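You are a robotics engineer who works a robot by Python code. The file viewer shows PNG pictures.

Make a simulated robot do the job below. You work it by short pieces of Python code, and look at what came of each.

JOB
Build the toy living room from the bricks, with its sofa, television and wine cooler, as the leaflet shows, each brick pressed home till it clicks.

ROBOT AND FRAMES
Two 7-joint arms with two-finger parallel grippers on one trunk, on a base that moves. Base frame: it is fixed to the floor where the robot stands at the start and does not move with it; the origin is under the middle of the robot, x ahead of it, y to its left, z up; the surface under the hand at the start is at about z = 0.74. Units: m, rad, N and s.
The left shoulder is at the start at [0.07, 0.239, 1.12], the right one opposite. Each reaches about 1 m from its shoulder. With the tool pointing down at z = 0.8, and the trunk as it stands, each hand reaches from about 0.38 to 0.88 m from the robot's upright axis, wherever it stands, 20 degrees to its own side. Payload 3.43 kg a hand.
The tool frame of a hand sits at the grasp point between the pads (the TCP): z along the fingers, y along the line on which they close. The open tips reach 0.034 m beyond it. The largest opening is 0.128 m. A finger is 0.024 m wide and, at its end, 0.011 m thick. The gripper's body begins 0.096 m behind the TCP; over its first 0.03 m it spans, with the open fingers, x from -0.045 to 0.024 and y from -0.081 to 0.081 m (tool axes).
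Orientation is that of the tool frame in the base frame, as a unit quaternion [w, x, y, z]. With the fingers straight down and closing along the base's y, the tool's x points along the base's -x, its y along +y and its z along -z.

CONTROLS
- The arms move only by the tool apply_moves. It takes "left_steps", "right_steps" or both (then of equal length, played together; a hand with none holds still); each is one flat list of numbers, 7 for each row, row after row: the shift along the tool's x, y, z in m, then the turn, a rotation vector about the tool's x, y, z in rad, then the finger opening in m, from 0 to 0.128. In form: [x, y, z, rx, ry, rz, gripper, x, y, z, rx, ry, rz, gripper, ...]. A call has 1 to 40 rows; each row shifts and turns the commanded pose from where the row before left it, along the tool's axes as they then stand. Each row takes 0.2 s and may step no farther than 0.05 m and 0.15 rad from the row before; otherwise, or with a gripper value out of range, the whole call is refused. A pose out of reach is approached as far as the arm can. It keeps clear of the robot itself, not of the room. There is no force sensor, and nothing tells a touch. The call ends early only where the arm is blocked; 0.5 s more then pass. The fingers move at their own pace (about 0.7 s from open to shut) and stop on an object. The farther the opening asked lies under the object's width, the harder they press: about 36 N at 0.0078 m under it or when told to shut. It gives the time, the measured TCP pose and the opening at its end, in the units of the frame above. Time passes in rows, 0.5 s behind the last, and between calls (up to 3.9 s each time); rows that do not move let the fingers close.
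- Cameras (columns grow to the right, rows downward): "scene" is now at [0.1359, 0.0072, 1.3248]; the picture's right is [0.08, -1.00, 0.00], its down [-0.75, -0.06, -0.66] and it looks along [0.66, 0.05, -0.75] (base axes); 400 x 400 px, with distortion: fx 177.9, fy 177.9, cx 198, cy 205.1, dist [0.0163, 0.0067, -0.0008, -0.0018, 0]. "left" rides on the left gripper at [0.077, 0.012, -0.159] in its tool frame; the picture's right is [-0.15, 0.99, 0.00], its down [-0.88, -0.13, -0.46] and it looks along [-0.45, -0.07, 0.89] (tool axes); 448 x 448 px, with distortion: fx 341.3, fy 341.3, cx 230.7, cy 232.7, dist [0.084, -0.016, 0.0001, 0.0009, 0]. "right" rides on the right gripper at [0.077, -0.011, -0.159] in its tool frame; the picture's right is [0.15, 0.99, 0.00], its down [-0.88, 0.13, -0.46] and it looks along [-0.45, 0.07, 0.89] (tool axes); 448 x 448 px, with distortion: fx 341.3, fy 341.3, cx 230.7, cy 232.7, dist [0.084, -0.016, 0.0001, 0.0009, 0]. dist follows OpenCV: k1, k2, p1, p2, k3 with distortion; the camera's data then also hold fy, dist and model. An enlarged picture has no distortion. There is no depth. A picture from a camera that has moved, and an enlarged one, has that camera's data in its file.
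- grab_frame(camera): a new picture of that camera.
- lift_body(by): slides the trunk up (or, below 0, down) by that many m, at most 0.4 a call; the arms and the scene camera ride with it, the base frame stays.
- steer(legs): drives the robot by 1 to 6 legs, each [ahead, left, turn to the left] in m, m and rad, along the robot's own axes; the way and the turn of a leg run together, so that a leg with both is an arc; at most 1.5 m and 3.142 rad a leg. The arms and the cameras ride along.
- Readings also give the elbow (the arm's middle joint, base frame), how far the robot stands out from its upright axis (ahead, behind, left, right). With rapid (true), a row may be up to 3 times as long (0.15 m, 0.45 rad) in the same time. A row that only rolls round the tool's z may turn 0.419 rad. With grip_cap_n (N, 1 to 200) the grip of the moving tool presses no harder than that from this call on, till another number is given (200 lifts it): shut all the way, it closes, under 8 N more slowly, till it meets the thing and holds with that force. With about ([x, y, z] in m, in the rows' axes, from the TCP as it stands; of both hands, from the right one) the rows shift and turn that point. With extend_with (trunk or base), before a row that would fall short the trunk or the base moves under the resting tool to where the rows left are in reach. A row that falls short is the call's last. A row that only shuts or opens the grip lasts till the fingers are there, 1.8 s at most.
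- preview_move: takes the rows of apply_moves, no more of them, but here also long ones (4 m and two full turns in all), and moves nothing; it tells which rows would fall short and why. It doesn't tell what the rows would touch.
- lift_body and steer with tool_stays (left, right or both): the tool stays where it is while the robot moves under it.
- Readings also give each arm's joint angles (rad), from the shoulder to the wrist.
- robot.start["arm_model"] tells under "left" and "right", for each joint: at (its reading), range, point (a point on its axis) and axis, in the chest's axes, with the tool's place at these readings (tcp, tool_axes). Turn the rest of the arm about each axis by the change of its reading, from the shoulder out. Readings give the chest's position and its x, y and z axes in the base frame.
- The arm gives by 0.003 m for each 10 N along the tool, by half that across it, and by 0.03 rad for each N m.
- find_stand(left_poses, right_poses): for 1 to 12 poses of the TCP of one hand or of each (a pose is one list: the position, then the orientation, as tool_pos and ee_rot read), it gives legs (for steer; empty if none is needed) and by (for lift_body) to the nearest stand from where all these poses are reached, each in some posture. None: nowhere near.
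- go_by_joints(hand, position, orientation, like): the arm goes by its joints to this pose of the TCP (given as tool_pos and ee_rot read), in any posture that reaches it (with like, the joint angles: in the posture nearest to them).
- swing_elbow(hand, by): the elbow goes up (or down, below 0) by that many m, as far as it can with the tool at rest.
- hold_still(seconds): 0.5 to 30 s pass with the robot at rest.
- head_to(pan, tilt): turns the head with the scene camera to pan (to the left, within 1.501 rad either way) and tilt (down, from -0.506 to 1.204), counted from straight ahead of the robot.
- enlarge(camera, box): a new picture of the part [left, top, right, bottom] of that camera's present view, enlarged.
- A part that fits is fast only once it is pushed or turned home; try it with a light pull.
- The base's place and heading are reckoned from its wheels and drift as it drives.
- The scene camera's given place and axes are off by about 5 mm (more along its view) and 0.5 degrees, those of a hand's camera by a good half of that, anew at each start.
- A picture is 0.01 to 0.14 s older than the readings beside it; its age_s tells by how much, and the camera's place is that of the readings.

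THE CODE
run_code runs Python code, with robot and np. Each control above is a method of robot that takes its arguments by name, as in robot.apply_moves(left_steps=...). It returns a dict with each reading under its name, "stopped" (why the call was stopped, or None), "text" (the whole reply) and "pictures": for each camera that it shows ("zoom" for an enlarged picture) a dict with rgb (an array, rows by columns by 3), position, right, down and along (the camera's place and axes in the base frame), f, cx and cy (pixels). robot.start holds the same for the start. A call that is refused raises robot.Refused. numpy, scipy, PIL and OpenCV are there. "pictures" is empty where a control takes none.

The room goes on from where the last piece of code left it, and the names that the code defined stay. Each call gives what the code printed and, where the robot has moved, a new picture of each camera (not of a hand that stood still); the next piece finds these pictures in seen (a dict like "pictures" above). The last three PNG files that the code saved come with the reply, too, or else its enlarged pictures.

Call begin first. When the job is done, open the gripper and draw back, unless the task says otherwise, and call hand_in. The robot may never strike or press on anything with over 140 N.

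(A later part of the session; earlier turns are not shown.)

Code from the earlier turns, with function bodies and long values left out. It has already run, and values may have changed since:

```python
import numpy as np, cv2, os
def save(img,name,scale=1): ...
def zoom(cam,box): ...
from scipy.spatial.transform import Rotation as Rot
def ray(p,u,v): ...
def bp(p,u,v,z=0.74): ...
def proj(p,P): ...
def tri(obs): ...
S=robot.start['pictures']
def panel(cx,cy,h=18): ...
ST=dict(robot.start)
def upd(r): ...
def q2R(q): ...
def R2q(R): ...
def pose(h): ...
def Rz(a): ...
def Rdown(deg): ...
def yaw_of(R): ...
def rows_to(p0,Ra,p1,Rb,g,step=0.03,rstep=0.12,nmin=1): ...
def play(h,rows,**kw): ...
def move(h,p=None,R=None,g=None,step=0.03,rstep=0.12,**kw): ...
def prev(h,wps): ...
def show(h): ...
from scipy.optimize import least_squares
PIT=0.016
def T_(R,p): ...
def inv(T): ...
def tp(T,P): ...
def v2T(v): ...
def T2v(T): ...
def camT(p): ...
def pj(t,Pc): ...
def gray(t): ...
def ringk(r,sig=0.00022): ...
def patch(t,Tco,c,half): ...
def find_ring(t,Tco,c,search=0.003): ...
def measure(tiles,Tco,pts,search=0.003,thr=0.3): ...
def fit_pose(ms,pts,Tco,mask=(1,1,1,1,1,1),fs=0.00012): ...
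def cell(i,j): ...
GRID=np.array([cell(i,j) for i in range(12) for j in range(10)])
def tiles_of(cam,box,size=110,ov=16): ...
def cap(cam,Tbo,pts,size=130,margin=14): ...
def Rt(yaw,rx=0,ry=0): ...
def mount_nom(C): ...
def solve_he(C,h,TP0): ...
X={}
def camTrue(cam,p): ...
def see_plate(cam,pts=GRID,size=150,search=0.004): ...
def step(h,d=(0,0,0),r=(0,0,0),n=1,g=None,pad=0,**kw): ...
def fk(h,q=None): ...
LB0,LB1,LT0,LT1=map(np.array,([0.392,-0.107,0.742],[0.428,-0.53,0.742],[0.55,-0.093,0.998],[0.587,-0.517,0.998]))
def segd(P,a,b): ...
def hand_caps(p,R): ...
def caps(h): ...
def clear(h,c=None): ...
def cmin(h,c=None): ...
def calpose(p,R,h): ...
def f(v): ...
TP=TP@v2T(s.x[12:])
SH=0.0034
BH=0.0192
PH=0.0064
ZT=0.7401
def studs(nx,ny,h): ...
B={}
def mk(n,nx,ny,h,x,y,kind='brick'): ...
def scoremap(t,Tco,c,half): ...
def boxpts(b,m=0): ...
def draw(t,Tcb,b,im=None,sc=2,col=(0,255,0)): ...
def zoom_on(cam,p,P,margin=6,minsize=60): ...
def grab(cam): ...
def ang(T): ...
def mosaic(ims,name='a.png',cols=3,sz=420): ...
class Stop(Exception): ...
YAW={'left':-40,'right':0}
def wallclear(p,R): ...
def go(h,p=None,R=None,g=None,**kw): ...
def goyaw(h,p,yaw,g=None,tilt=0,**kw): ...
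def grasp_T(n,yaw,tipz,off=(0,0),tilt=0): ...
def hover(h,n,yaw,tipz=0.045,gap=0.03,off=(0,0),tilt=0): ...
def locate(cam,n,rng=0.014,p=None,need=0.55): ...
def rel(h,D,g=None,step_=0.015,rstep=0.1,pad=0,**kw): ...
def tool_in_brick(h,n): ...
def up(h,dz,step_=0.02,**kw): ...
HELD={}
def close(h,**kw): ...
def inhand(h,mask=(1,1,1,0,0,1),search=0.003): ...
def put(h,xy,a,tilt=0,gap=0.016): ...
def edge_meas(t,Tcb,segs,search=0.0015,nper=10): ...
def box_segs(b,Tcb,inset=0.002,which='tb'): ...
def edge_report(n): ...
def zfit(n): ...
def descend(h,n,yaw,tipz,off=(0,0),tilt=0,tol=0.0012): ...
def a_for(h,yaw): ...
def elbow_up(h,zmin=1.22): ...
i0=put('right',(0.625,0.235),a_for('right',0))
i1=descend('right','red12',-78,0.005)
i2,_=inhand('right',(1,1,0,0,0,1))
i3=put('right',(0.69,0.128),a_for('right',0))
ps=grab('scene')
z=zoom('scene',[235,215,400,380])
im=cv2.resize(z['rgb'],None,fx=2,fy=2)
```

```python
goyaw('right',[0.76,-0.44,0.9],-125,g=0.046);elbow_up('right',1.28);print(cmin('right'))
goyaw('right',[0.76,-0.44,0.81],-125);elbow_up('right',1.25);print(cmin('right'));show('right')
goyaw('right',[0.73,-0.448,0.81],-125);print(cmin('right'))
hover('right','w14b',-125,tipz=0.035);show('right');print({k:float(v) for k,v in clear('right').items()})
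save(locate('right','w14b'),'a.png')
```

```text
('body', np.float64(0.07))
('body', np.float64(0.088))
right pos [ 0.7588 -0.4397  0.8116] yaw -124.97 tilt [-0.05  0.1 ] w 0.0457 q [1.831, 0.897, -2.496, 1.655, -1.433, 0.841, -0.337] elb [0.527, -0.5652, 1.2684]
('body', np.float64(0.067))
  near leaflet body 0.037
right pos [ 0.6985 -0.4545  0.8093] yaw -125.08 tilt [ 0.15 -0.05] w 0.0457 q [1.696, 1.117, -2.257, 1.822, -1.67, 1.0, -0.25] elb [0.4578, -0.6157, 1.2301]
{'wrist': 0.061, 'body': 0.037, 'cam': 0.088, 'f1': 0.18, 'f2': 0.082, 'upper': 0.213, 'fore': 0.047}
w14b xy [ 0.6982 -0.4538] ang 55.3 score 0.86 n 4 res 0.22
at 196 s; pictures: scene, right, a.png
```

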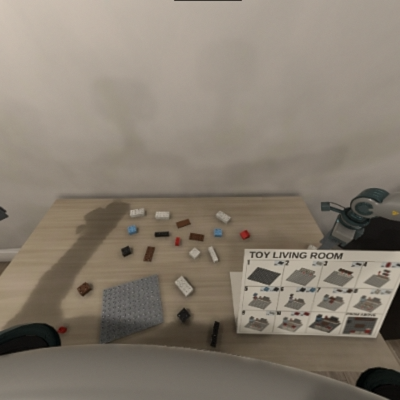

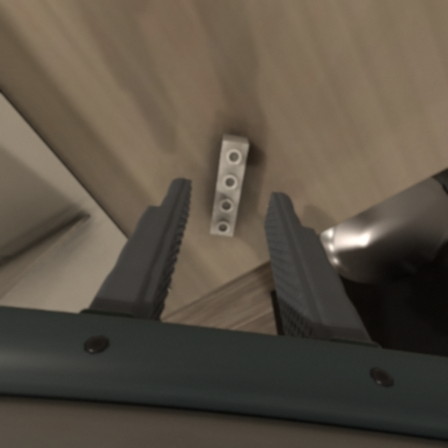

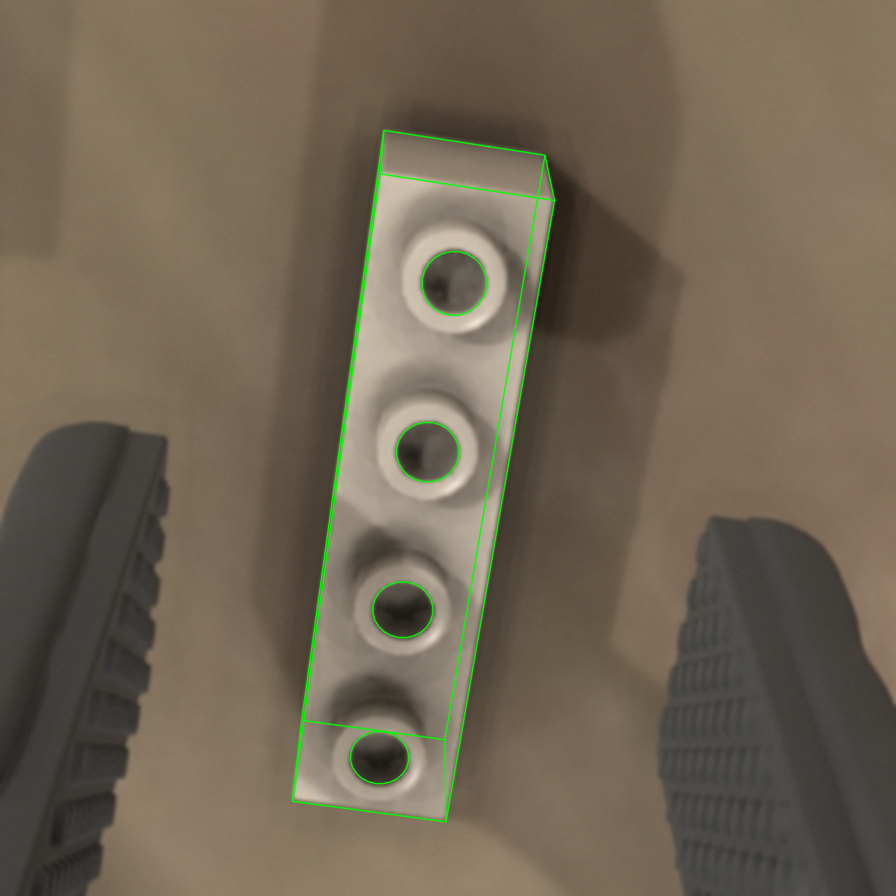

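```python
elbow_up('right',1.27);print(cmin('right'));locate('right','w14b')
i1=descend('right','w14b',-125,0.006,off=(0.006,0));close('right');up('right',0.025);print(cmin('right'));i2,_=inhand('right')
goyaw('right',[0.77,-0.43,0.81],-125);goyaw('right',[0.8,-0.38,0.9],-125);print(cmin('right'))
goyaw('right',[0.81,-0.15,0.9],-60);elbow_up('right',1.25);print(cmin('right'))
goyaw('right',[0.68,0.12,0.88],0);elbow_up('right',1.24);print(cmin('right'))
i3=put('right',(0.61,0.145),a_for('right',0));print(cmin('right'))
mosaic([i1,i2,i3])
```

```text
('body', np.float64(0.037))
w14b xy [ 0.6992 -0.455 ] ang 55.3 score 0.85 n 4 res 0.26
w14b xy [ 0.6996 -0.4534] ang 55.3 score 0.80 n 4 res 0.07
w14b xy [ 0.6989 -0.4539] ang 55.2 score 0.78 n 4 res 0.19
 grasp err mm [ 0.4 -0.4 -0.3] deg [ 0.04 -0.07  0.2 ] dz 0.0014965672994655954 ('fore', np.float64(0.035))
 width 0.0143
('body', np.float64(0.042))
 in hand shift mm [0.64 0.23 1.24] deg [-0.    0.   -0.14] n 4 res 0.08 centre in tool [-5.71  0.17 39.07]
('body', np.float64(0.114))
('body', np.float64(0.141))
('body', np.float64(0.151))
w14b xy [0.6111 0.146 ] ang -179.8 score 0.84 n 4 res 0.25
('fore', np.float64(0.133))
at 215 s; pictures: scene, right, a.png
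```

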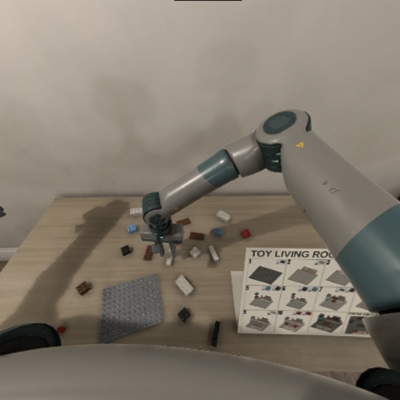

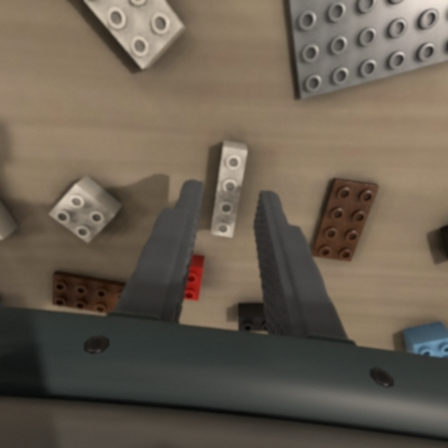

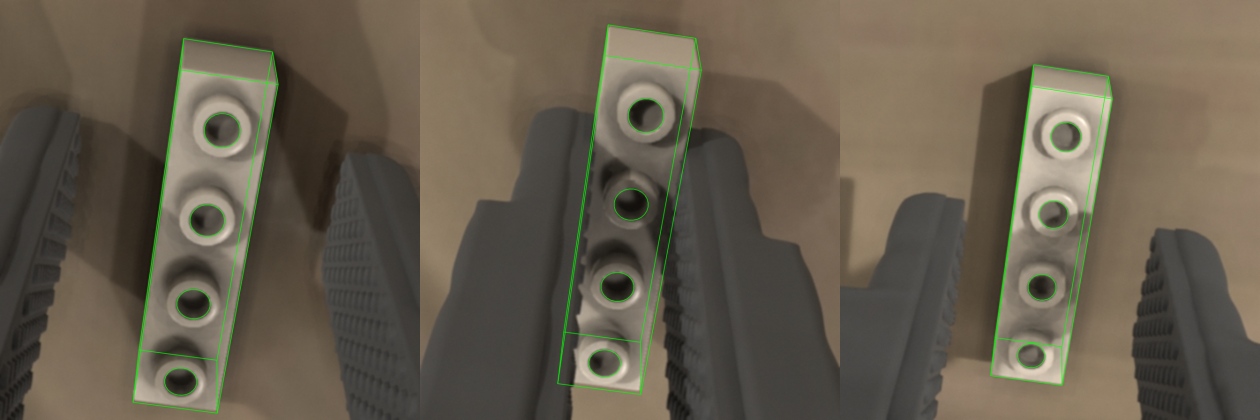

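```python
goyaw('right',[0.63,0.12,0.95],0,g=0.128);goyaw('right',[0.68,0.0,1.12],-10);goyaw('right',[0.70,-0.33,1.16],-20);show('right');print(cmin('right'))
goyaw('left',[0.68,0.4,1.0],-20,g=0.128);goyaw('left',[0.76,0.25,0.98],-10,pad=2);show('left')
p=grab('left')
ims=[]
for n in['w24a','w24b','blue_a','k14a']:
    try: ims.append(locate('left',n,p=p))
    except Stop as e: print(e)
t=zoom_on('left',p,B['tile']['T'][:3,3]+np.array([[.05,.05,0],[-.05,-.05,0],[.05,-.05,0],[-.05,.05,0]]));ims.append(t['rgb']);mosaic(ims);tt=t;ptile=p
```

```text
right pos [ 0.702  -0.3295  1.1636] yaw -19.92 tilt [-0.15 -0.21] w 0.128 q [2.164, 0.983, -1.854, 1.948, -1.196, 1.66, -1.864] elb [0.4746, -0.5809, 1.3613]
('f2', np.float64(0.155))
left pos [0.7589 0.2531 0.9783] yaw -10.10 tilt [-0.36 -0.2 ] w 0.1282 q [1.337, 0.812, -1.25, 1.902, 1.47, -1.763, 0.885] elb [0.5665, 0.5281, 1.1544]
w24a xy [0.8254 0.3475] ang -73.5 score 0.78 n 8 res 0.04
w24b xy [0.8226 0.2223] ang -85.9 score 0.85 n 8 res 0.04
blue_a xy [0.7267 0.339 ] ang -62.7 score 0.86 n 4 res 0.02
k14a xy [0.7177 0.2007] ang -80.5 score 0.86 n 4 res 0.01
at 227 s; pictures: scene, right, left, a.png
```

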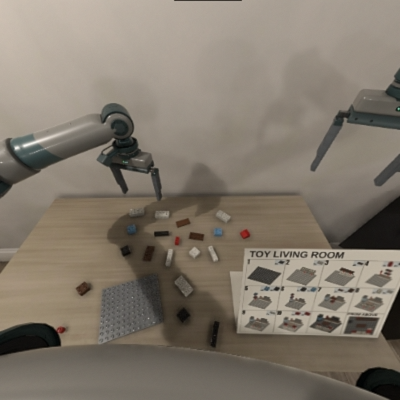

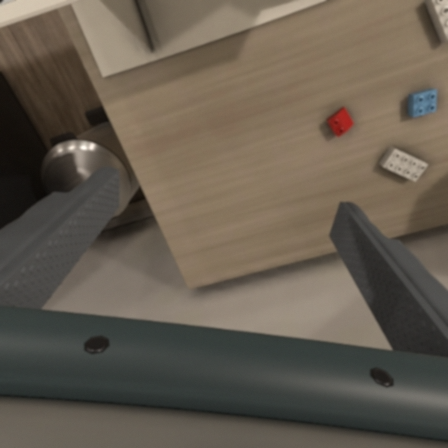

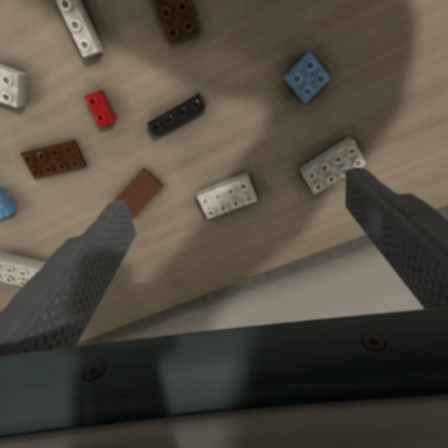

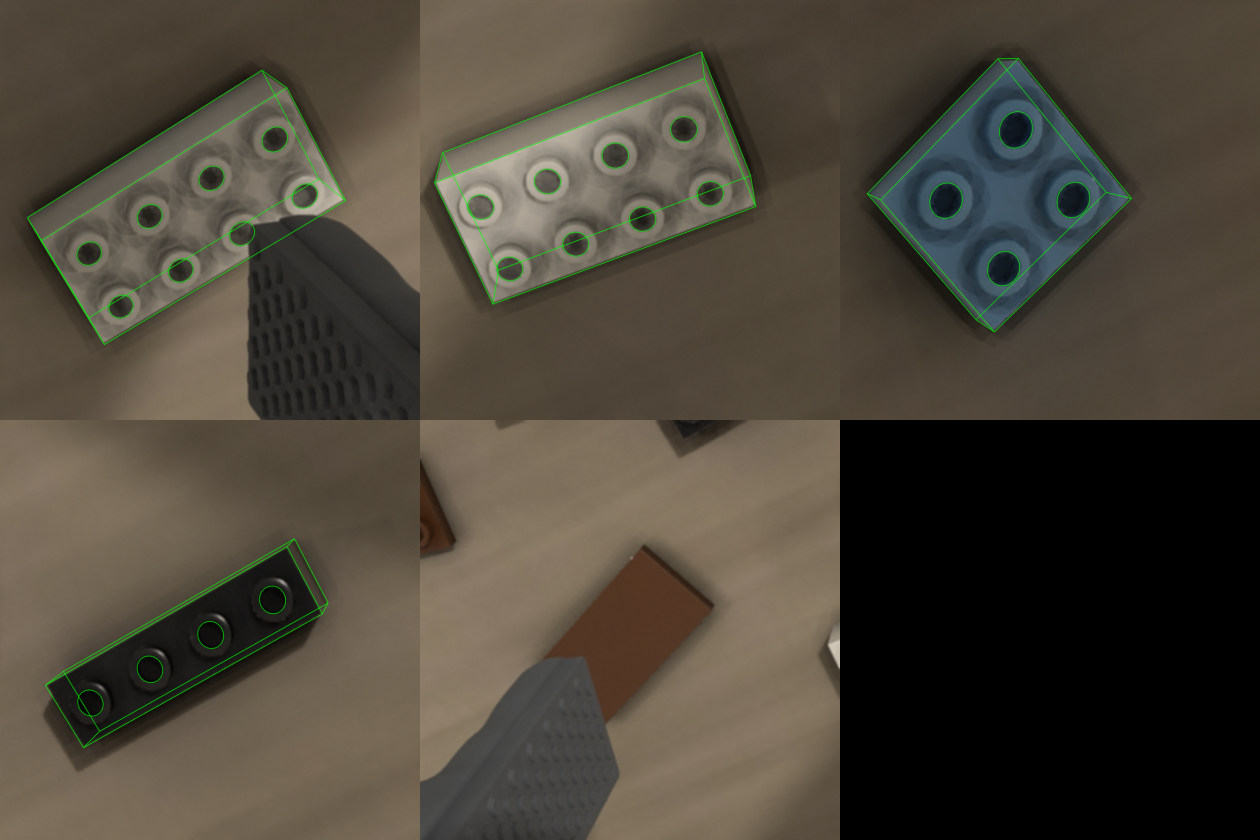

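```python
def rect(T,hx,hy,cx=0,cy=0): return tp(T,np.array([[cx+sx*hx,cy+sy*hy,0] for sx,sy in((-1,-1),(1,-1),(1,1),(-1,1))]))[:,:2]
def polyd(A,Bp):
    best=-9
    for P,Q in((A,Bp),(Bp,A)):
        for k in range(4):
            e=P[(k+1)%4]-P[k];n=np.array([e[1],-e[0]])/np.linalg.norm(e);best=max(best,(Q@n).min()-(P@n).max(),(P@n).min()-(Q@n).max())
    return best
def finger_room(n,Tt,opening):
    out=[]
    for sy in(-1,1):
        F=rect(Tt,0.013,0.007,0,sy*(opening/2+0.006))
        for m,b in B.items():
            if m!=n and not b.get('placed'): out.append((polyd(F,rect(b['T'],b['nx']*PIT/2,b['ny']*PIT/2)),m))
    return min(out)
def pick(h,n,yaw,tipz,gap=0.024,off=(0,0),zt=0.87):
    G,yaw,w=grasp_T(n,yaw,tipz,off);T=B[n]['T']@G;d,m=finger_room(n,T,w+gap)
    if d<0.004: raise Stop('finger room %s %f'%(m,d))
    goyaw(h,[T[0,3],T[1,3],max(zt,0.83)],yaw,g=w+gap)
    hover(h,n,yaw,gap=gap,off=off,tipz=0.04);locate(h,n)
    i1=descend(h,n,yaw,tipz,off);close(h);up(h,0.05,pad=1);i2,_=inhand(h);return [i1,i2]
ims=pick('left','w24a',-73,0.007);goyaw('left',pose('left')[0]+[-0.03,0.03,0.03],-68)
ims.append(put('left',(0.56,0.44),a_for('left',-68)));up('left',0.03)
ims+=pick('left','w24b',-86,0.007);goyaw('left',pose('left')[0]+[-0.03,0.03,0.03],-68)
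ims.append(put('left',(0.65,0.45),a_for('left',-68)));up('left',0.03)
mosaic(ims)
```

```text
w24a xy [0.8254 0.3477] ang -73.8 score 0.81 n 8 res 0.04
w24a xy [0.8264 0.3477] ang -73.7 score 0.73 n 8 res 0.07
w24a xy [0.8263 0.3482] ang -73.7 score 0.74 n 8 res 0.07
 grasp err mm [ 0.1 -0.5 -1. ] deg [-0.21  0.21  0.04] dz 0.00012844217634339072 ('body', np.float64(0.424))
 width 0.0306
 in hand shift mm [-0.71  0.3   1.03] deg [ 0.   -0.    0.03] n 8 res 0.18 centre in tool [ 0.47  0.61 40.95]
w24a xy [0.562  0.4395] ang -67.6 score 0.85 n 8 res 0.10
w24b xy [0.8232 0.2237] ang -85.9 score 0.79 n 8 res 0.05
w24b xy [0.8235 0.2238] ang -85.9 score 0.72 n 8 res 0.08
w24b xy [0.8234 0.2238] ang -85.9 score 0.71 n 8 res 0.10
 grasp err mm [-0.3 -0.5  0.9] deg [-0.2   0.46  0.38] dz -0.0004316903596374988 ('body', np.float64(0.329))
 width 0.0301
 in hand shift mm [-0.08  0.29  0.57] deg [-0.   -0.   -0.01] n 8 res 0.15 centre in tool [ 0.03  0.62 39.57]
w24b xy [0.6504 0.4521] ang -67.5 score 0.83 n 8 res 0.06
at 261 s; pictures: scene, left, a.png
```

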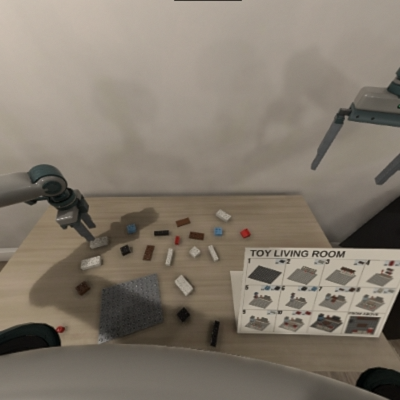

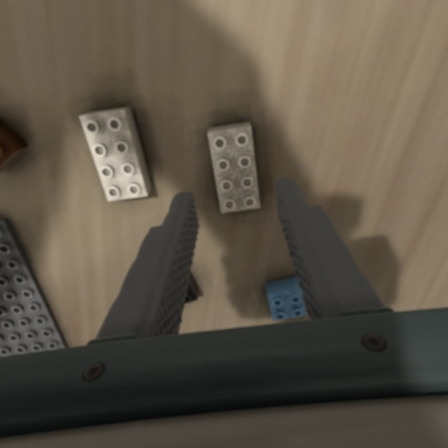

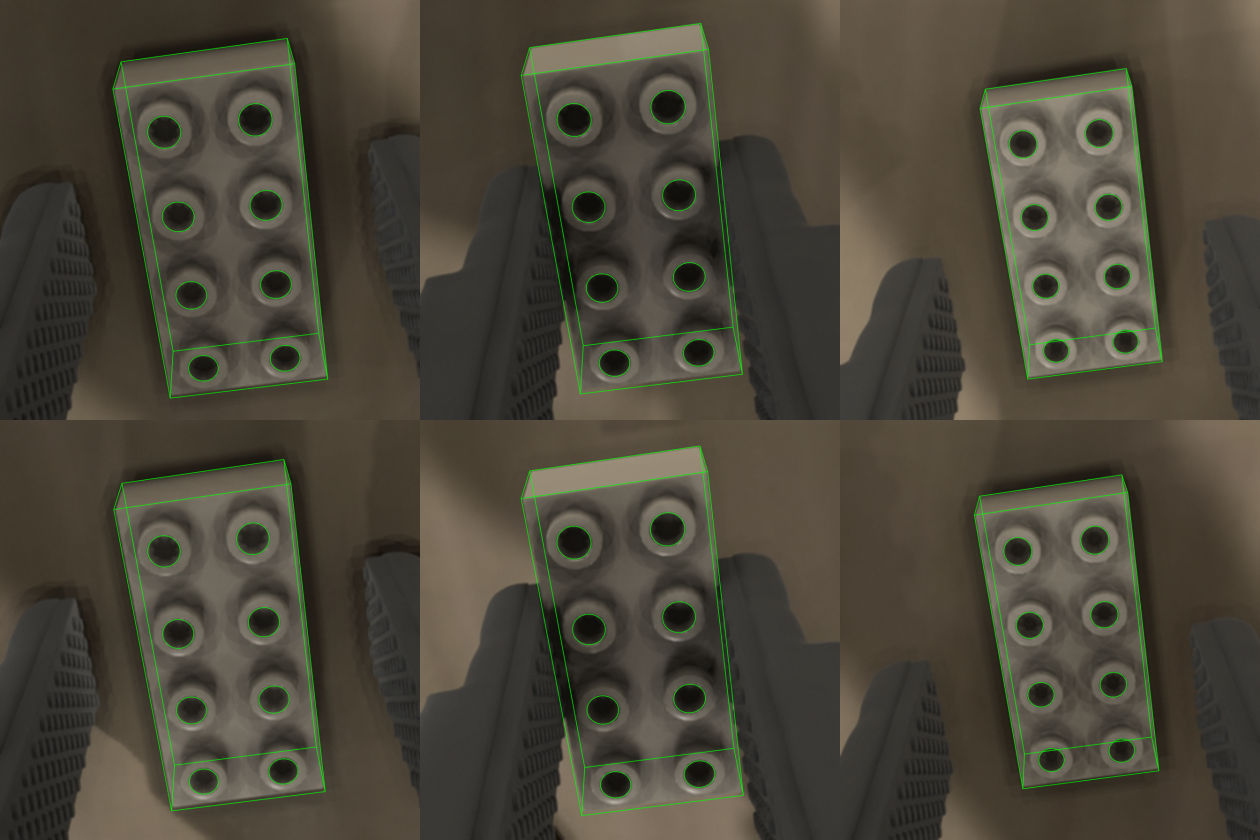

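```python
X['left'][1,3]-=0.0006;X['right'][1,3]-=0.0002
goyaw('left',[0.74,0.15,0.9],-10);elbow_up('left',1.17)
ims=pick('left','w24c',55,0.007);print(cmin('left'));goyaw('left',[0.75,0.15,0.88],0);goyaw('left',[0.62,0.45,0.87],-68)
ims.append(put('left',(0.55,0.54),a_for('left',-68)));up('left',0.04)
goyaw('left',[0.72,0.15,0.9],-10);elbow_up('left',1.17)
ims+=pick('left','slope',-64,0.004);print(cmin('left'));goyaw('left',[0.74,0.15,0.88],-60);goyaw('left',[0.64,0.45,0.87],-68)
ims.append(put('left',(0.64,0.555),a_for('left',-68)));up('left',0.04)
mosaic(ims)
```

```text
w24c xy [ 0.8414 -0.0693] ang 54.7 score 0.81 n 8 res 0.09
w24c xy [ 0.8409 -0.0688] ang 54.8 score 0.74 n 8 res 0.12
w24c xy [ 0.8408 -0.0697] ang 54.8 score 0.74 n 8 res 0.05
 grasp err mm [-0.7 -0.2  0.4] deg [ 0.08 -0.   -0.13] dz -0.000269872286870837 ('fore', np.float64(0.203))
 width 0.0305
 in hand shift mm [-0.1  -0.07  0.75] deg [-0.    0.    0.32] n 8 res 0.14 centre in tool [ 0.8   0.17 39.82]
('body', np.float64(0.206))
w24c xy [0.5498 0.5404] ang -68.2 score 0.84 n 8 res 0.05
slope xy [ 0.7502 -0.164 ] ang 26.0 score 0.85 n 2 res 0.05
slope xy [ 0.7491 -0.1663] ang 26.0 score 0.78 n 2 res 0.04
slope xy [ 0.7497 -0.1652] ang 26.0 score 0.76 n 2 res 0.03
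 grasp err mm [-0.4 -0.6  0.4] deg [-0.27 -0.05  0.44] dz None ('body', np.float64(0.114))
 width 0.0311
 in hand shift mm [-0.39 -0.68 -0.08] deg [0.   0.   0.04] n 2 res 0.00 centre in tool [-0.2   0.03 37.71]
('body', np.float64(0.089))
slope xy [0.6395 0.555 ] ang 22.2 score 0.85 n 2 res 0.03
at 310 s; pictures: scene, left, a.png
```

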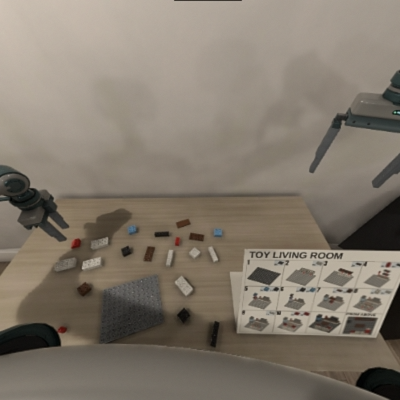

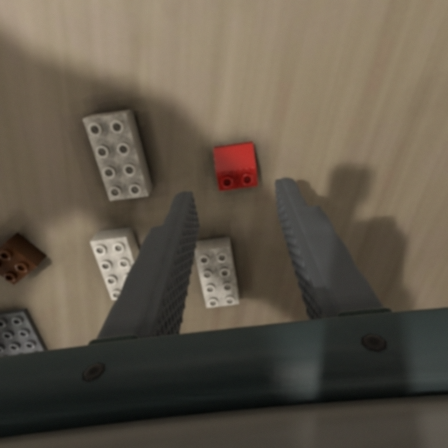

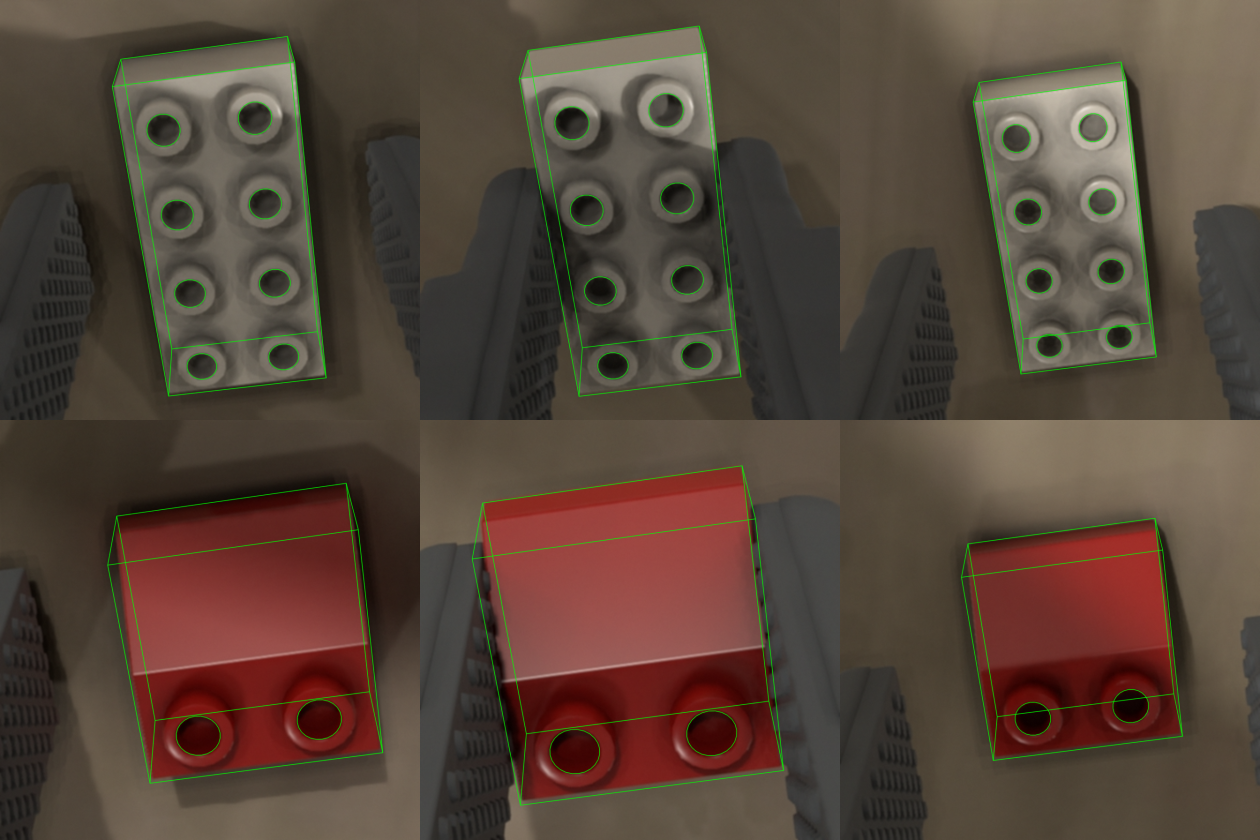

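```python
def fit_edges(t,T,b,mask=(1,1,0,0,0,1),searches=(0.003,0.0012,0.0007),segf=None):
    mask=np.array(mask,bool)
    for s in searches:
        S=[x for x in box_segs(b,T) if not x[2].endswith('f')]
        em=edge_meas(t,T,[x[:2] for x in S],s,14)
        if segf: em=[e for e in em if segf(e[1])]
        P=np.array([e[1] for e in em]);U=np.array([e[2] for e in em]);N=np.array([e[3] for e in em])
        # top edges are bevelled: the outline lies a little lower
        P=P-np.outer(P[:,2]>b['h']/2,[0,0,0.0005])
        def TT(v):
            w=np.zeros(6);w[mask]=v;return T@v2T(w)
        def f(v):
            Q=tp(TT(v),P);return ((pj(t,Q)-U)*N).sum(1)*Q[:,2]/t['f']
        r=least_squares(f,np.zeros(mask.sum()),loss='cauchy',f_scale=s/6,x_scale=0.001);T=TT(r.x)
    return T,r.fun,em
def locate_tile(cam,n='tile',rng=0.014,p=None):
    b=B[n];p=p or grab(cam);Tc=camTrue(cam,p);T0=b['T'];rad=0.036
    an=np.linspace(0,2*np.pi,12);ring=np.stack([np.cos(an),np.sin(an),0*an],1)*(rad+rng*.7)+T0[:3,3]
    t=zoom_on(cam,p,ring,2);T=inv(Tc)@T0
    if not b['known']:
        I=t['rgb'].astype(float);m=((I[...,0]/(I[...,1]+1))>1.4).astype(np.uint8);m=cv2.morphologyEx(m,cv2.MORPH_OPEN,np.ones((5,5)))
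        cs,_=cv2.findContours(m,cv2.RETR_EXTERNAL,cv2.CHAIN_APPROX_NONE);c=max(cs,key=cv2.contourArea)[:,0,:]
        Pw=tp(Tc@inv(camT(t)),bp(t,c[:,0],c[:,1],ZT+0.003))
        (cx,cy),(w,h_),a=cv2.minAreaRect((Pw[:,:2]*1000).astype(np.float32));print('rect',w,h_)
        T=inv(Tc)@T_(Rz(np.radians(a if w>h_ else a-90)),[cx/1e3,cy/1e3,ZT])
    T,res,em=fit_edges(t,T,b);good=(abs(res)<0.0004).sum()
    print(n,'xy',(Tc@T)[:2,3],'ang %.1f'%ang(Tc@T),'edges',good,len(res),'rms %.2f'%(1e3*np.median(abs(res))))
    im=draw(t,T,b)
    if good<35: save(im,'fail.png');raise Stop('tile not found')
    b['T']=Tc@T;b['known']=True;b['last']=(t,T,[],Tc);return im
_loc2=locate
def locate(cam,n,rng=0.014,p=None,need=0.55):
    return locate_tile(cam,n,rng,p) if n=='tile' else _loc2(cam,n,rng,p,need)
goyaw('left',[0.72,0.15,0.9],-10,g=0.128);elbow_up('left',1.17);step('left',pad=2)
ims=[locate('left','tile')]
for n in['pl_a','red12','blue_b']:
    try: locate('left',n)
    except Stop as e: print(e)
ims+=pick('left','blue_b',3,0.006);print(cmin('left'));goyaw('left',[0.7,0.15,0.88],-20);goyaw('left',[0.5,0.5,0.87],-68)
ims.append(put('left',(0.46,0.535),a_for('left',-68)));up('left',0.04)
mosaic(ims,cols=2)
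```

```text
rect 31.749052047729492 64.33958435058594
tile xy [0.791  0.1181] ang -62.5 edges 40 40 rms 0.04
pl_a xy [0.7234 0.0483] ang 85.8 score 0.68 n 6 res 0.03
not found pl_a
red12 xy [0.689  0.1278] ang -0.2 score 0.89 n 2 res 0.02
blue_b xy [ 0.7497 -0.0445] ang 2.7 score 0.52 n 3 res 0.05
not found blue_b
blue_b xy [ 0.7485 -0.0463] ang 2.8 score 0.86 n 4 res 0.06
blue_b xy [ 0.7485 -0.0455] ang 3.1 score 0.75 n 4 res 0.07
blue_b xy [ 0.7488 -0.0461] ang 2.9 score 0.74 n 4 res 0.08
 grasp err mm [-1.   0.2 -0.5] deg [-0.15 -0.12 -0.48] dz -0.0009065700090858109 ('cam', np.float64(0.101))
 width 0.0304
 in hand shift mm [-0.03  0.32 -0.33] deg [-0.   -0.    0.79] n 4 res 0.26 centre in tool [ 1.08  0.02 40.82]
('cam', np.float64(0.091))
blue_b xy [0.4602 0.5349] ang -67.8 score 0.83 n 4 res 0.07
at 335 s; pictures: scene, left, fail.png, a.png
```

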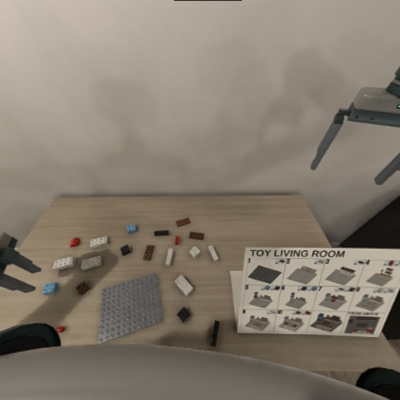

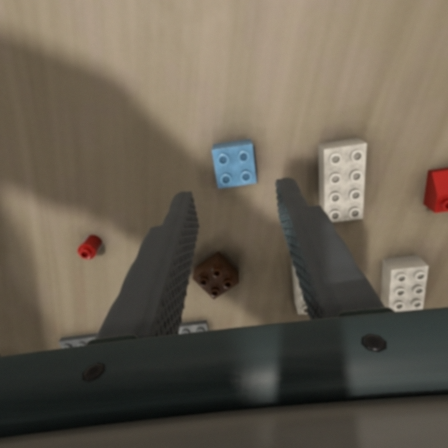

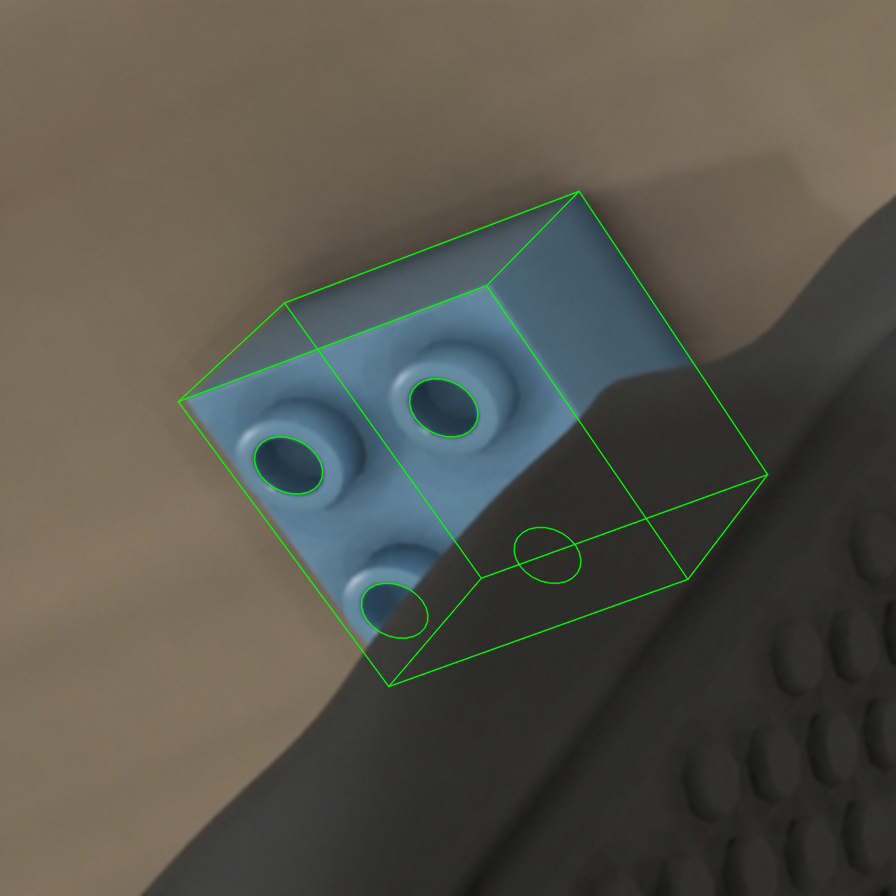

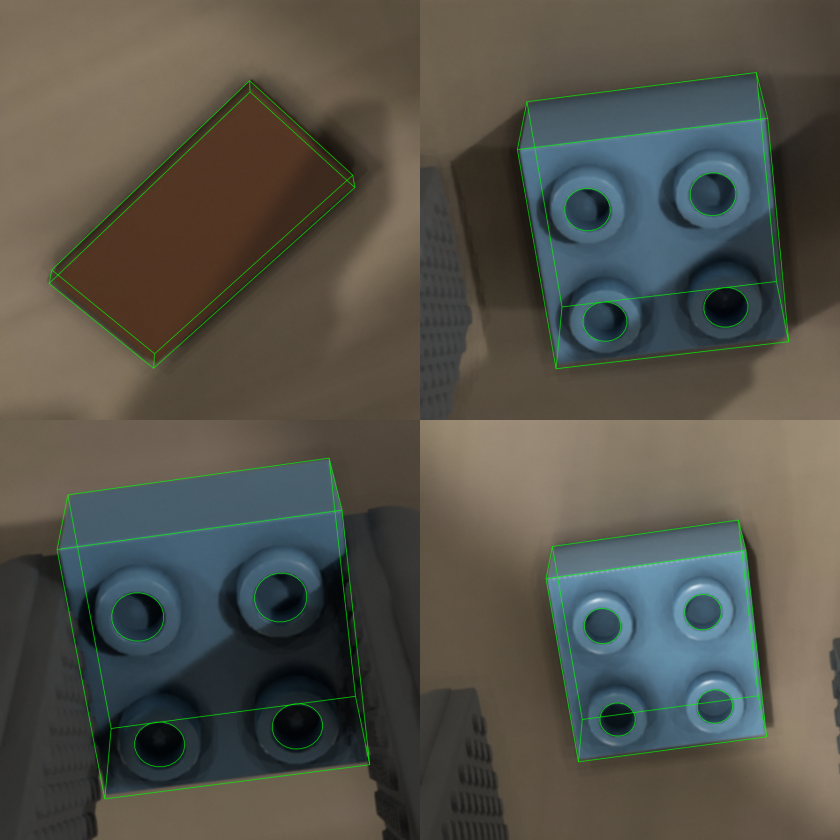

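```python
_inh=inhand
def inhand(h,mask=(1,1,1,0,0,1),search=0.003):
    H=HELD[h];b=B[H['n']]
    if b['kind']!='tile': return _inh(h,mask,search)
    p=grab(h);T=inv(X[h])@H['T'];t=zoom_on(h,p,tp(camT(p)@T,boxpts(b)),8)
    def segf(P):
        q=tp(H['T'],P);return q[0]>0.016 or abs(q[1])<0.011
    T2,res,em=fit_edges(t,T,b,(1,1,1,0,0,1),(0.0015,0.0008,0.0006),segf);e=T2v(inv(T)@T2)
    print(' in hand shift mm',(e[:3]*1e3).round(2),'deg',np.degrees(e[3:]).round(2),'n',len(res),'res %.2f'%(np.median(abs(res))*1e3),'centre in tool',((X[h]@T2)[:3,3]*1e3).round(2))
    H['T']=X[h]@T2;return draw(t,T2,b),em
goyaw('left',[0.62,0.35,0.88],-62);elbow_up('left',1.15)
ims=pick('left','tile',-62,0.002);goyaw('left',[0.7,0.2,0.87],-62);goyaw('left',[0.5,0.55,0.87],-68)
print(prev('left',[([0.47,0.63,0.78],Rt(-68))]))
ims.append(put('left',(0.47,0.63),a_for('left',-68)));up('left',0.06)
mosaic(ims)
```

```text
tile xy [0.7904 0.1173] ang -62.5 edges 54 56 rms 0.22
tile xy [0.79   0.1167] ang -62.5 edges 53 56 rms 0.08
tile xy [0.7885 0.1174] ang -62.5 edges 48 56 rms 0.09
 grasp err mm [-1.2 -0.5  0.4] deg [-0.01  0.09  0.03] dz None ('body', np.float64(0.216))
 width 0.0306
 in hand shift mm [ 0.77 -0.47 -0.99] deg [0.   0.   0.44] n 33 res 0.02 centre in tool [ 0.36  0.05 36.58]
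every row is in reach
tile xy [0.4706 0.6297] ang -68.1 edges 42 42 rms 0.01
at 359 s; pictures: scene, left, a.png
```

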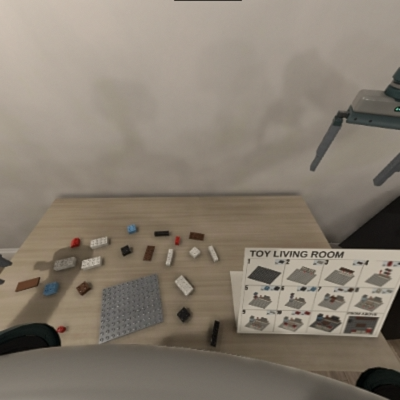

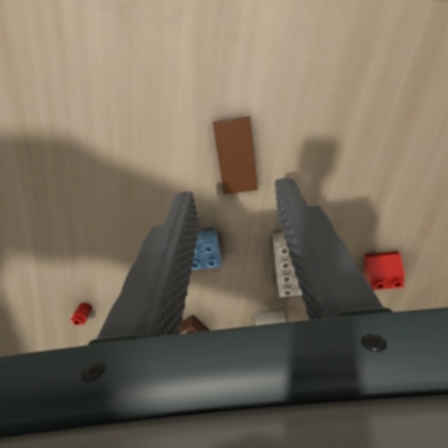

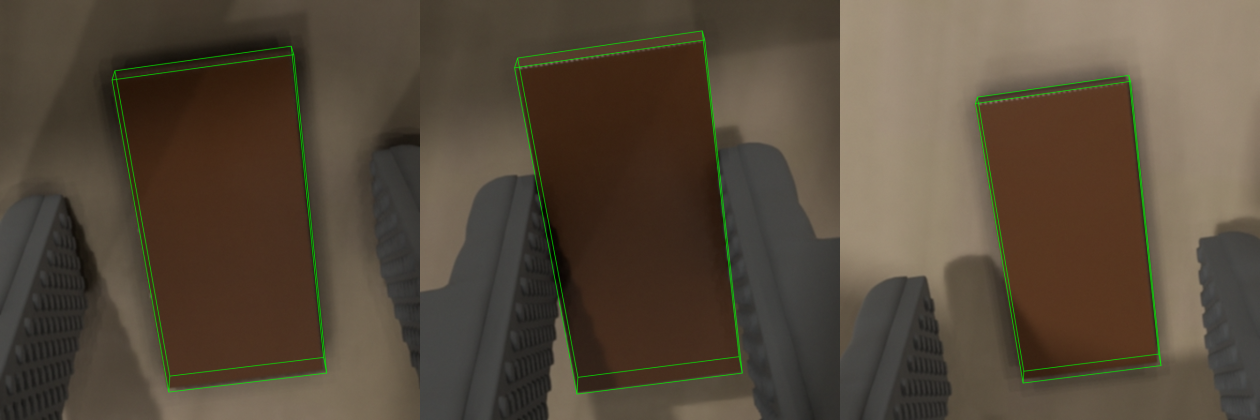

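```python
goyaw('left',[0.6,0.4,0.9],-68,g=0.1)
r=upd(robot.steer(legs=[[-0.18,0,0]]));print(ST['robot x, y, heading'],ST['chest position'])
goyaw('left',[0.445,0.22,0.87],-68,pad=2);show('left')
d=see_plate('left',search=0.007);Tn=d['rd']@X['left']@d['Tcp'];print(len(d['ms']),np.median(d['res']),T2v(inv(TP)@Tn))
def level(T):
    return T_(Rz(np.radians(ang(T))),T[:3,3])
TP=level(Tn);TP[2,3]=0.7499;print(TP)
upd(robot.head_to(pan=0.3,tilt=0.95));
```

```text
[0.0075, 0.0025, -0.007] [0.0079, 0.0028, 1.2214]
left pos [0.4428 0.2194 0.8714] yaw -68.08 tilt [-0.09  0.06] w 0.0996 q [1.262, 0.878, -1.571, 2.297, 1.26, -1.525, 0.244] elb [0.362, 0.547, 1.1323]
110 2.265976531460487e-05 [-0.0014 -0.0008 -0.     -0.0011  0.0003 -0.004 ]
[[ 0.3734  0.9277  0.      0.437 ]
 [-0.9277  0.3734 -0.      0.2418]
 [-0.      0.      1.      0.7499]
 [ 0.      0.      0.      1.    ]]
at 367 s; pictures: scene, right, left, 817_zoom.png, 818_zoom.png, 819_zoom.png
```

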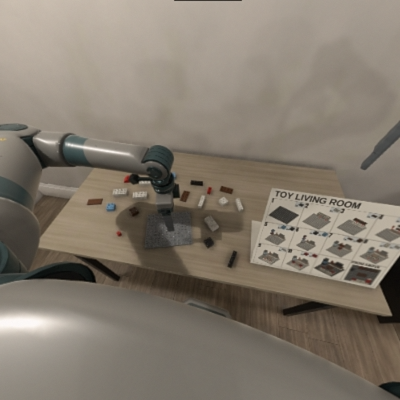

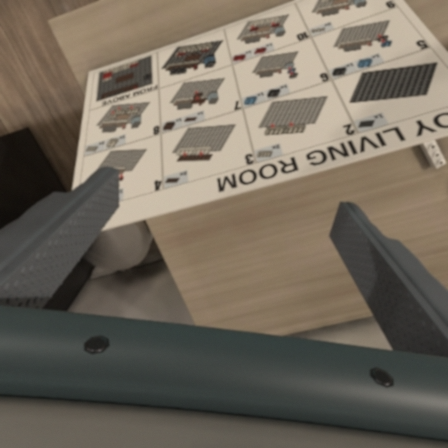

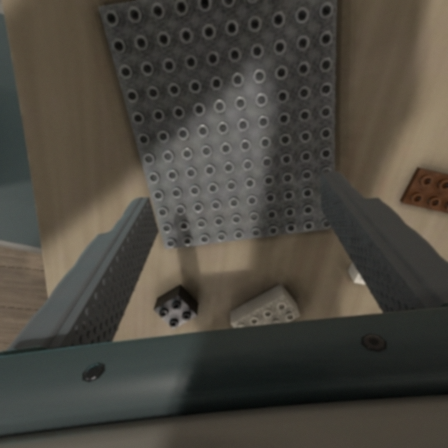

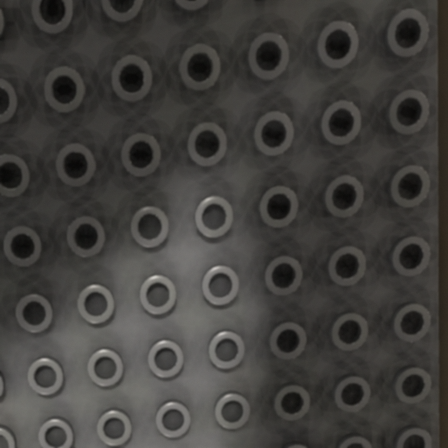

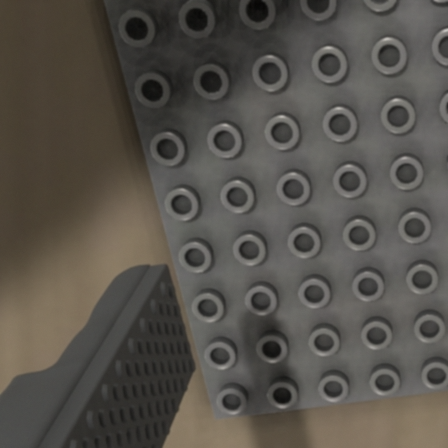

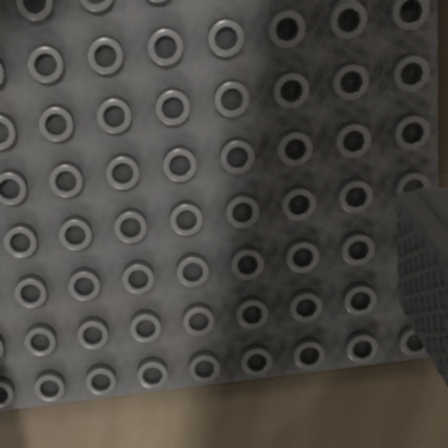

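```python
def tgt(i0,j0,nx,ny,z,a=0): return T_(Rz(np.radians(a)),[(i0+nx/2-6)*PIT,(j0+ny/2-5)*PIT,-SH+z])
PLAN={'w24d':tgt(3,8,4,2,0),'w24a':tgt(7,8,4,2,0),'pl_b':tgt(3,8,4,2,BH),'pl_a':tgt(7,8,4,2,BH),
'round':tgt(3,9,1,1,BH+PH),'k14a':tgt(6,9,4,1,BH+PH),'k14b':tgt(6,9,4,1,2*BH+PH),
'k22a':tgt(0,6,2,2,0),'blue_a':tgt(0,6,2,2,BH),'blue_b':tgt(0,6,2,2,2*BH),'k22b':tgt(0,6,2,2,3*BH),
'br22':tgt(5,4,2,2,0),'tile':tgt(4,4,4,2,BH),'w24b':tgt(3,0,4,2,0),'w24c':tgt(7,0,4,2,0),'w22':tgt(9,2,2,2,0),
'w14a':tgt(3,0,4,1,BH),'w14b':tgt(7,0,4,1,BH),'red12':tgt(3,1,2,1,BH),'slope':tgt(9,1,2,2,BH)}
def hit(o,P,T,lo,hi):
    Ti=inv(T);o=tp(Ti,o);D=tp(Ti,P)-o
    with np.errstate(divide='ignore',invalid='ignore'): t1=(np.array(lo)-o)/D;t2=(np.array(hi)-o)/D
    a=np.minimum(t1,t2).max(1);b=np.maximum(t1,t2).min(1);return (a<b)&(a<0.995)&(b>0)
def bbox(b,m=0.0): return [-b['nx']*PIT/2-m,-b['ny']*PIT/2-m,-m],[b['nx']*PIT/2+m,b['ny']*PIT/2+m,b['h']+SH*(b['kind']!='tile')]
def vis_pts(cam,Tcp,pts,skip=None):
    o=inv(Tcp)[:3,3];ok=np.ones(len(pts),bool)
    for m,b in B.items():
        if b.get('placed') and m!=skip: ok&=~hit(o,pts,PLAN[m],*bbox(b,0.0035))
    if cam!='scene':
        Tt=inv(Tcp)@inv(X[cam]);w=ST[cam+'_gripper_width']/2
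        for lo,hi in(([-.016,w-.003,-.1],[.016,w+.014,.037]),([-.016,-w-.014,-.1],[.016,-w+.003,.037]),([-.018,w-.003,-.1],[.018,w+.024,.008]),([-.018,-w-.024,-.1],[.018,-w+.003,.008]),([-.05,-.1,-.14],[.03,.1,-.092])): ok&=~hit(o,pts,Tt,lo,hi)
        if HELD.get(cam): ok&=~hit(o,pts,Tt@HELD[cam]['T'],*bbox(B[HELD[cam]['n']],0.0035))
    return ok
def plate(cam,p=None,search=0.004,size=190,guess=None):
    global TP
    p=p or grab(cam);Tc=camTrue(cam,p);T=inv(Tc)@TP if guess is None else guess;W=p['rgb'].shape[0]
    pts=GRID[vis_pts(cam,T,GRID)];uv=proj(p,tp(camT(p)@T,pts));k=(uv.min(1)>6)&(uv.max(1)<W-6)&(np.linalg.norm(uv-W/2,axis=1)<330);pts=pts[k];uv=uv[k]
    box=[max(0,uv[:,0].min()-14),max(0,uv[:,1].min()-14),min(W,uv[:,0].max()+14),min(W,uv[:,1].max()+14)]
    tl=tiles_of(cam,box,size,24 if cam!='scene' else 8)
    ms=measure(tl,T,pts,search,0.5);T,res=fit_pose(ms,pts,T,fs=0.0003)
    ms=measure(tl,T,pts,0.001,0.55);T,res=fit_pose(ms,pts,T)
    if len(ms)<12 or np.median(res)>0.0001 or len(ms)<0.6*len(pts): raise Stop('plate fit poor %d/%d %f'%(len(ms),len(pts),np.median(res)))
    plate.info=(len(ms),len(pts),np.median(res));plate.base=Tc@T;plate.p=p
    return T
def syms(b): return [0] if b['kind']=='slope' else [0,90,180,270] if b['nx']==b['ny'] else [0,180]
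def fix_sym(h,yaw):
    H=HELD[h];n=H['n'];b=B[n]
    c=[(abs((yaw_of((TP@PLAN[n]@inv(H['T']@T_(Rz(np.radians(a)),[0,0,0])))[:3,:3])-yaw+180)%360-180),a) for a in syms(b)]
    d,a=min(c);H['T']=H['T']@T_(Rz(np.radians(a)),[0,0,0]);return d
def goal(h,dz): return PLAN[HELD[h]['n']]@T_(np.eye(3),[0,0,dz])@inv(HELD[h]['T'])   # tool in plate frame
def status(h,txt=''):
    Tcp=plate(h);cur=inv(Tcp)@inv(X[h]);e=T2v(inv(PLAN[HELD[h]['n']])@cur@HELD[h]['T'])
    print(txt,'brick off mm',(e[:3]*1e3).round(2),'deg',np.degrees(e[3:]).round(2),'studs',plate.info[:2]);status.cur=cur;status.e=e;return cur
def over(h,yaw,dz=0.03,zt=0.88):
    fix_sym(h,yaw);T=TP@goal(h,dz);y=yaw_of(T[:3,:3]);y+=360*np.round((yaw-y)/360)
    p0=pose(h)[0]
    if p0[2]<zt-0.005: goyaw(h,[p0[0],p0[1],zt],YAW[h])
    goyaw(h,[T[0,3],T[1,3],max(zt,T[2,3])],y);go(h,T[:3,3],T[:3,:3],pad=1);return status(h,'over')
def servo(h,dz,gain=1.0):
    D=inv(status.cur)@goal(h,dz);rel(h,v2T(T2v(D)*gain),step_=0.01,pad=1);return status(h,'dz %.1f'%(dz*1e3))
def full_inhand(h):
    H=HELD[h];b=B[H['n']];T=inv(X[h])@H['T'];T6,res=fit_pose(H['ms'],b['st'],T);e=T2v(inv(T)@T6)
    print('  6dof',(e[:3]*1e3).round(2),np.degrees(e[3:]).round(2),'res',(res*1e3).round(2),'tool rot',np.degrees(Rot.from_matrix((X[h]@T6)[:3,:3]@np.round(H['T'][:3,:3]).T).as_rotvec()).round(2))
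h='left';n='w24d'
G,yaw,w=grasp_T(n,-131,0.007);T=B[n]['T']@G;print(finger_room(n,T,0.056))
goyaw(h,[T[0,3],T[1,3],0.87],yaw,g=0.056);hover(h,n,yaw,gap=0.024,tipz=0.04);locate(h,n)
i1=descend(h,n,yaw,0.007);close(h);print('on table');inhand(h);full_inhand(h);up(h,0.05,pad=1);i2,_=inhand(h);full_inhand(h)
over(h,-68);i3,_=inhand(h);full_inhand(h);mosaic([i2,i3],cols=2,sz=800)
```

```text
(np.float64(0.029781931946149365), 'k22a')
w24d xy [0.5122 0.0749] ang 48.9 score 0.79 n 8 res 0.07
w24d xy [0.5123 0.0748] ang 49.0 score 0.73 n 8 res 0.09
w24d xy [0.5115 0.074 ] ang 49.1 score 0.73 n 8 res 0.14
 grasp err mm [ 0.6  0.  -0.7] deg [-0.03  0.06 -0.19] dz 0.0008632514272609859 ('body', np.float64(0.088))
 width 0.0305
on table
 in hand shift mm [ 0.32 -0.06  0.76] deg [-0.    0.   -0.13] n 8 res 0.16 centre in tool [-0.35  0.02 40.98]
  6dof [-0.81  0.2  -1.04] [0.43 0.92 0.03] res [0.04 0.11 0.03 0.1  0.03 0.06 0.01 0.04] tool rot [ 0.47 -0.98  0.3 ]
 in hand shift mm [ 0.03 -0.01  0.1 ] deg [-0.    0.    0.01] n 8 res 0.22 centre in tool [-0.32  0.03 40.88]
  6dof [-0.97  0.17 -1.27] [0.39 1.08 0.06] res [0.05 0.17 0.08 0.14 0.03 0.09 0.02 0.06] tool rot [ 0.42 -1.14  0.25]
over brick off mm [-0.4  -0.37 29.88] deg [ 0.06 -0.33 -0.05] studs (68, 68)
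 in hand shift mm [ 0.01  0.04 -0.16] deg [-0.  -0.   0.1] n 8 res 0.18 centre in tool [-0.33  0.06 41.04]
  6dof [ 0.83  0.05 -1.08] [ 0.25 -0.94  0.06] res [0.06 0.06 0.06 0.12 0.11 0.1  0.04 0.01] tool rot [-0.22 -1.    0.15]
at 381 s; pictures: scene, left, a.png
```

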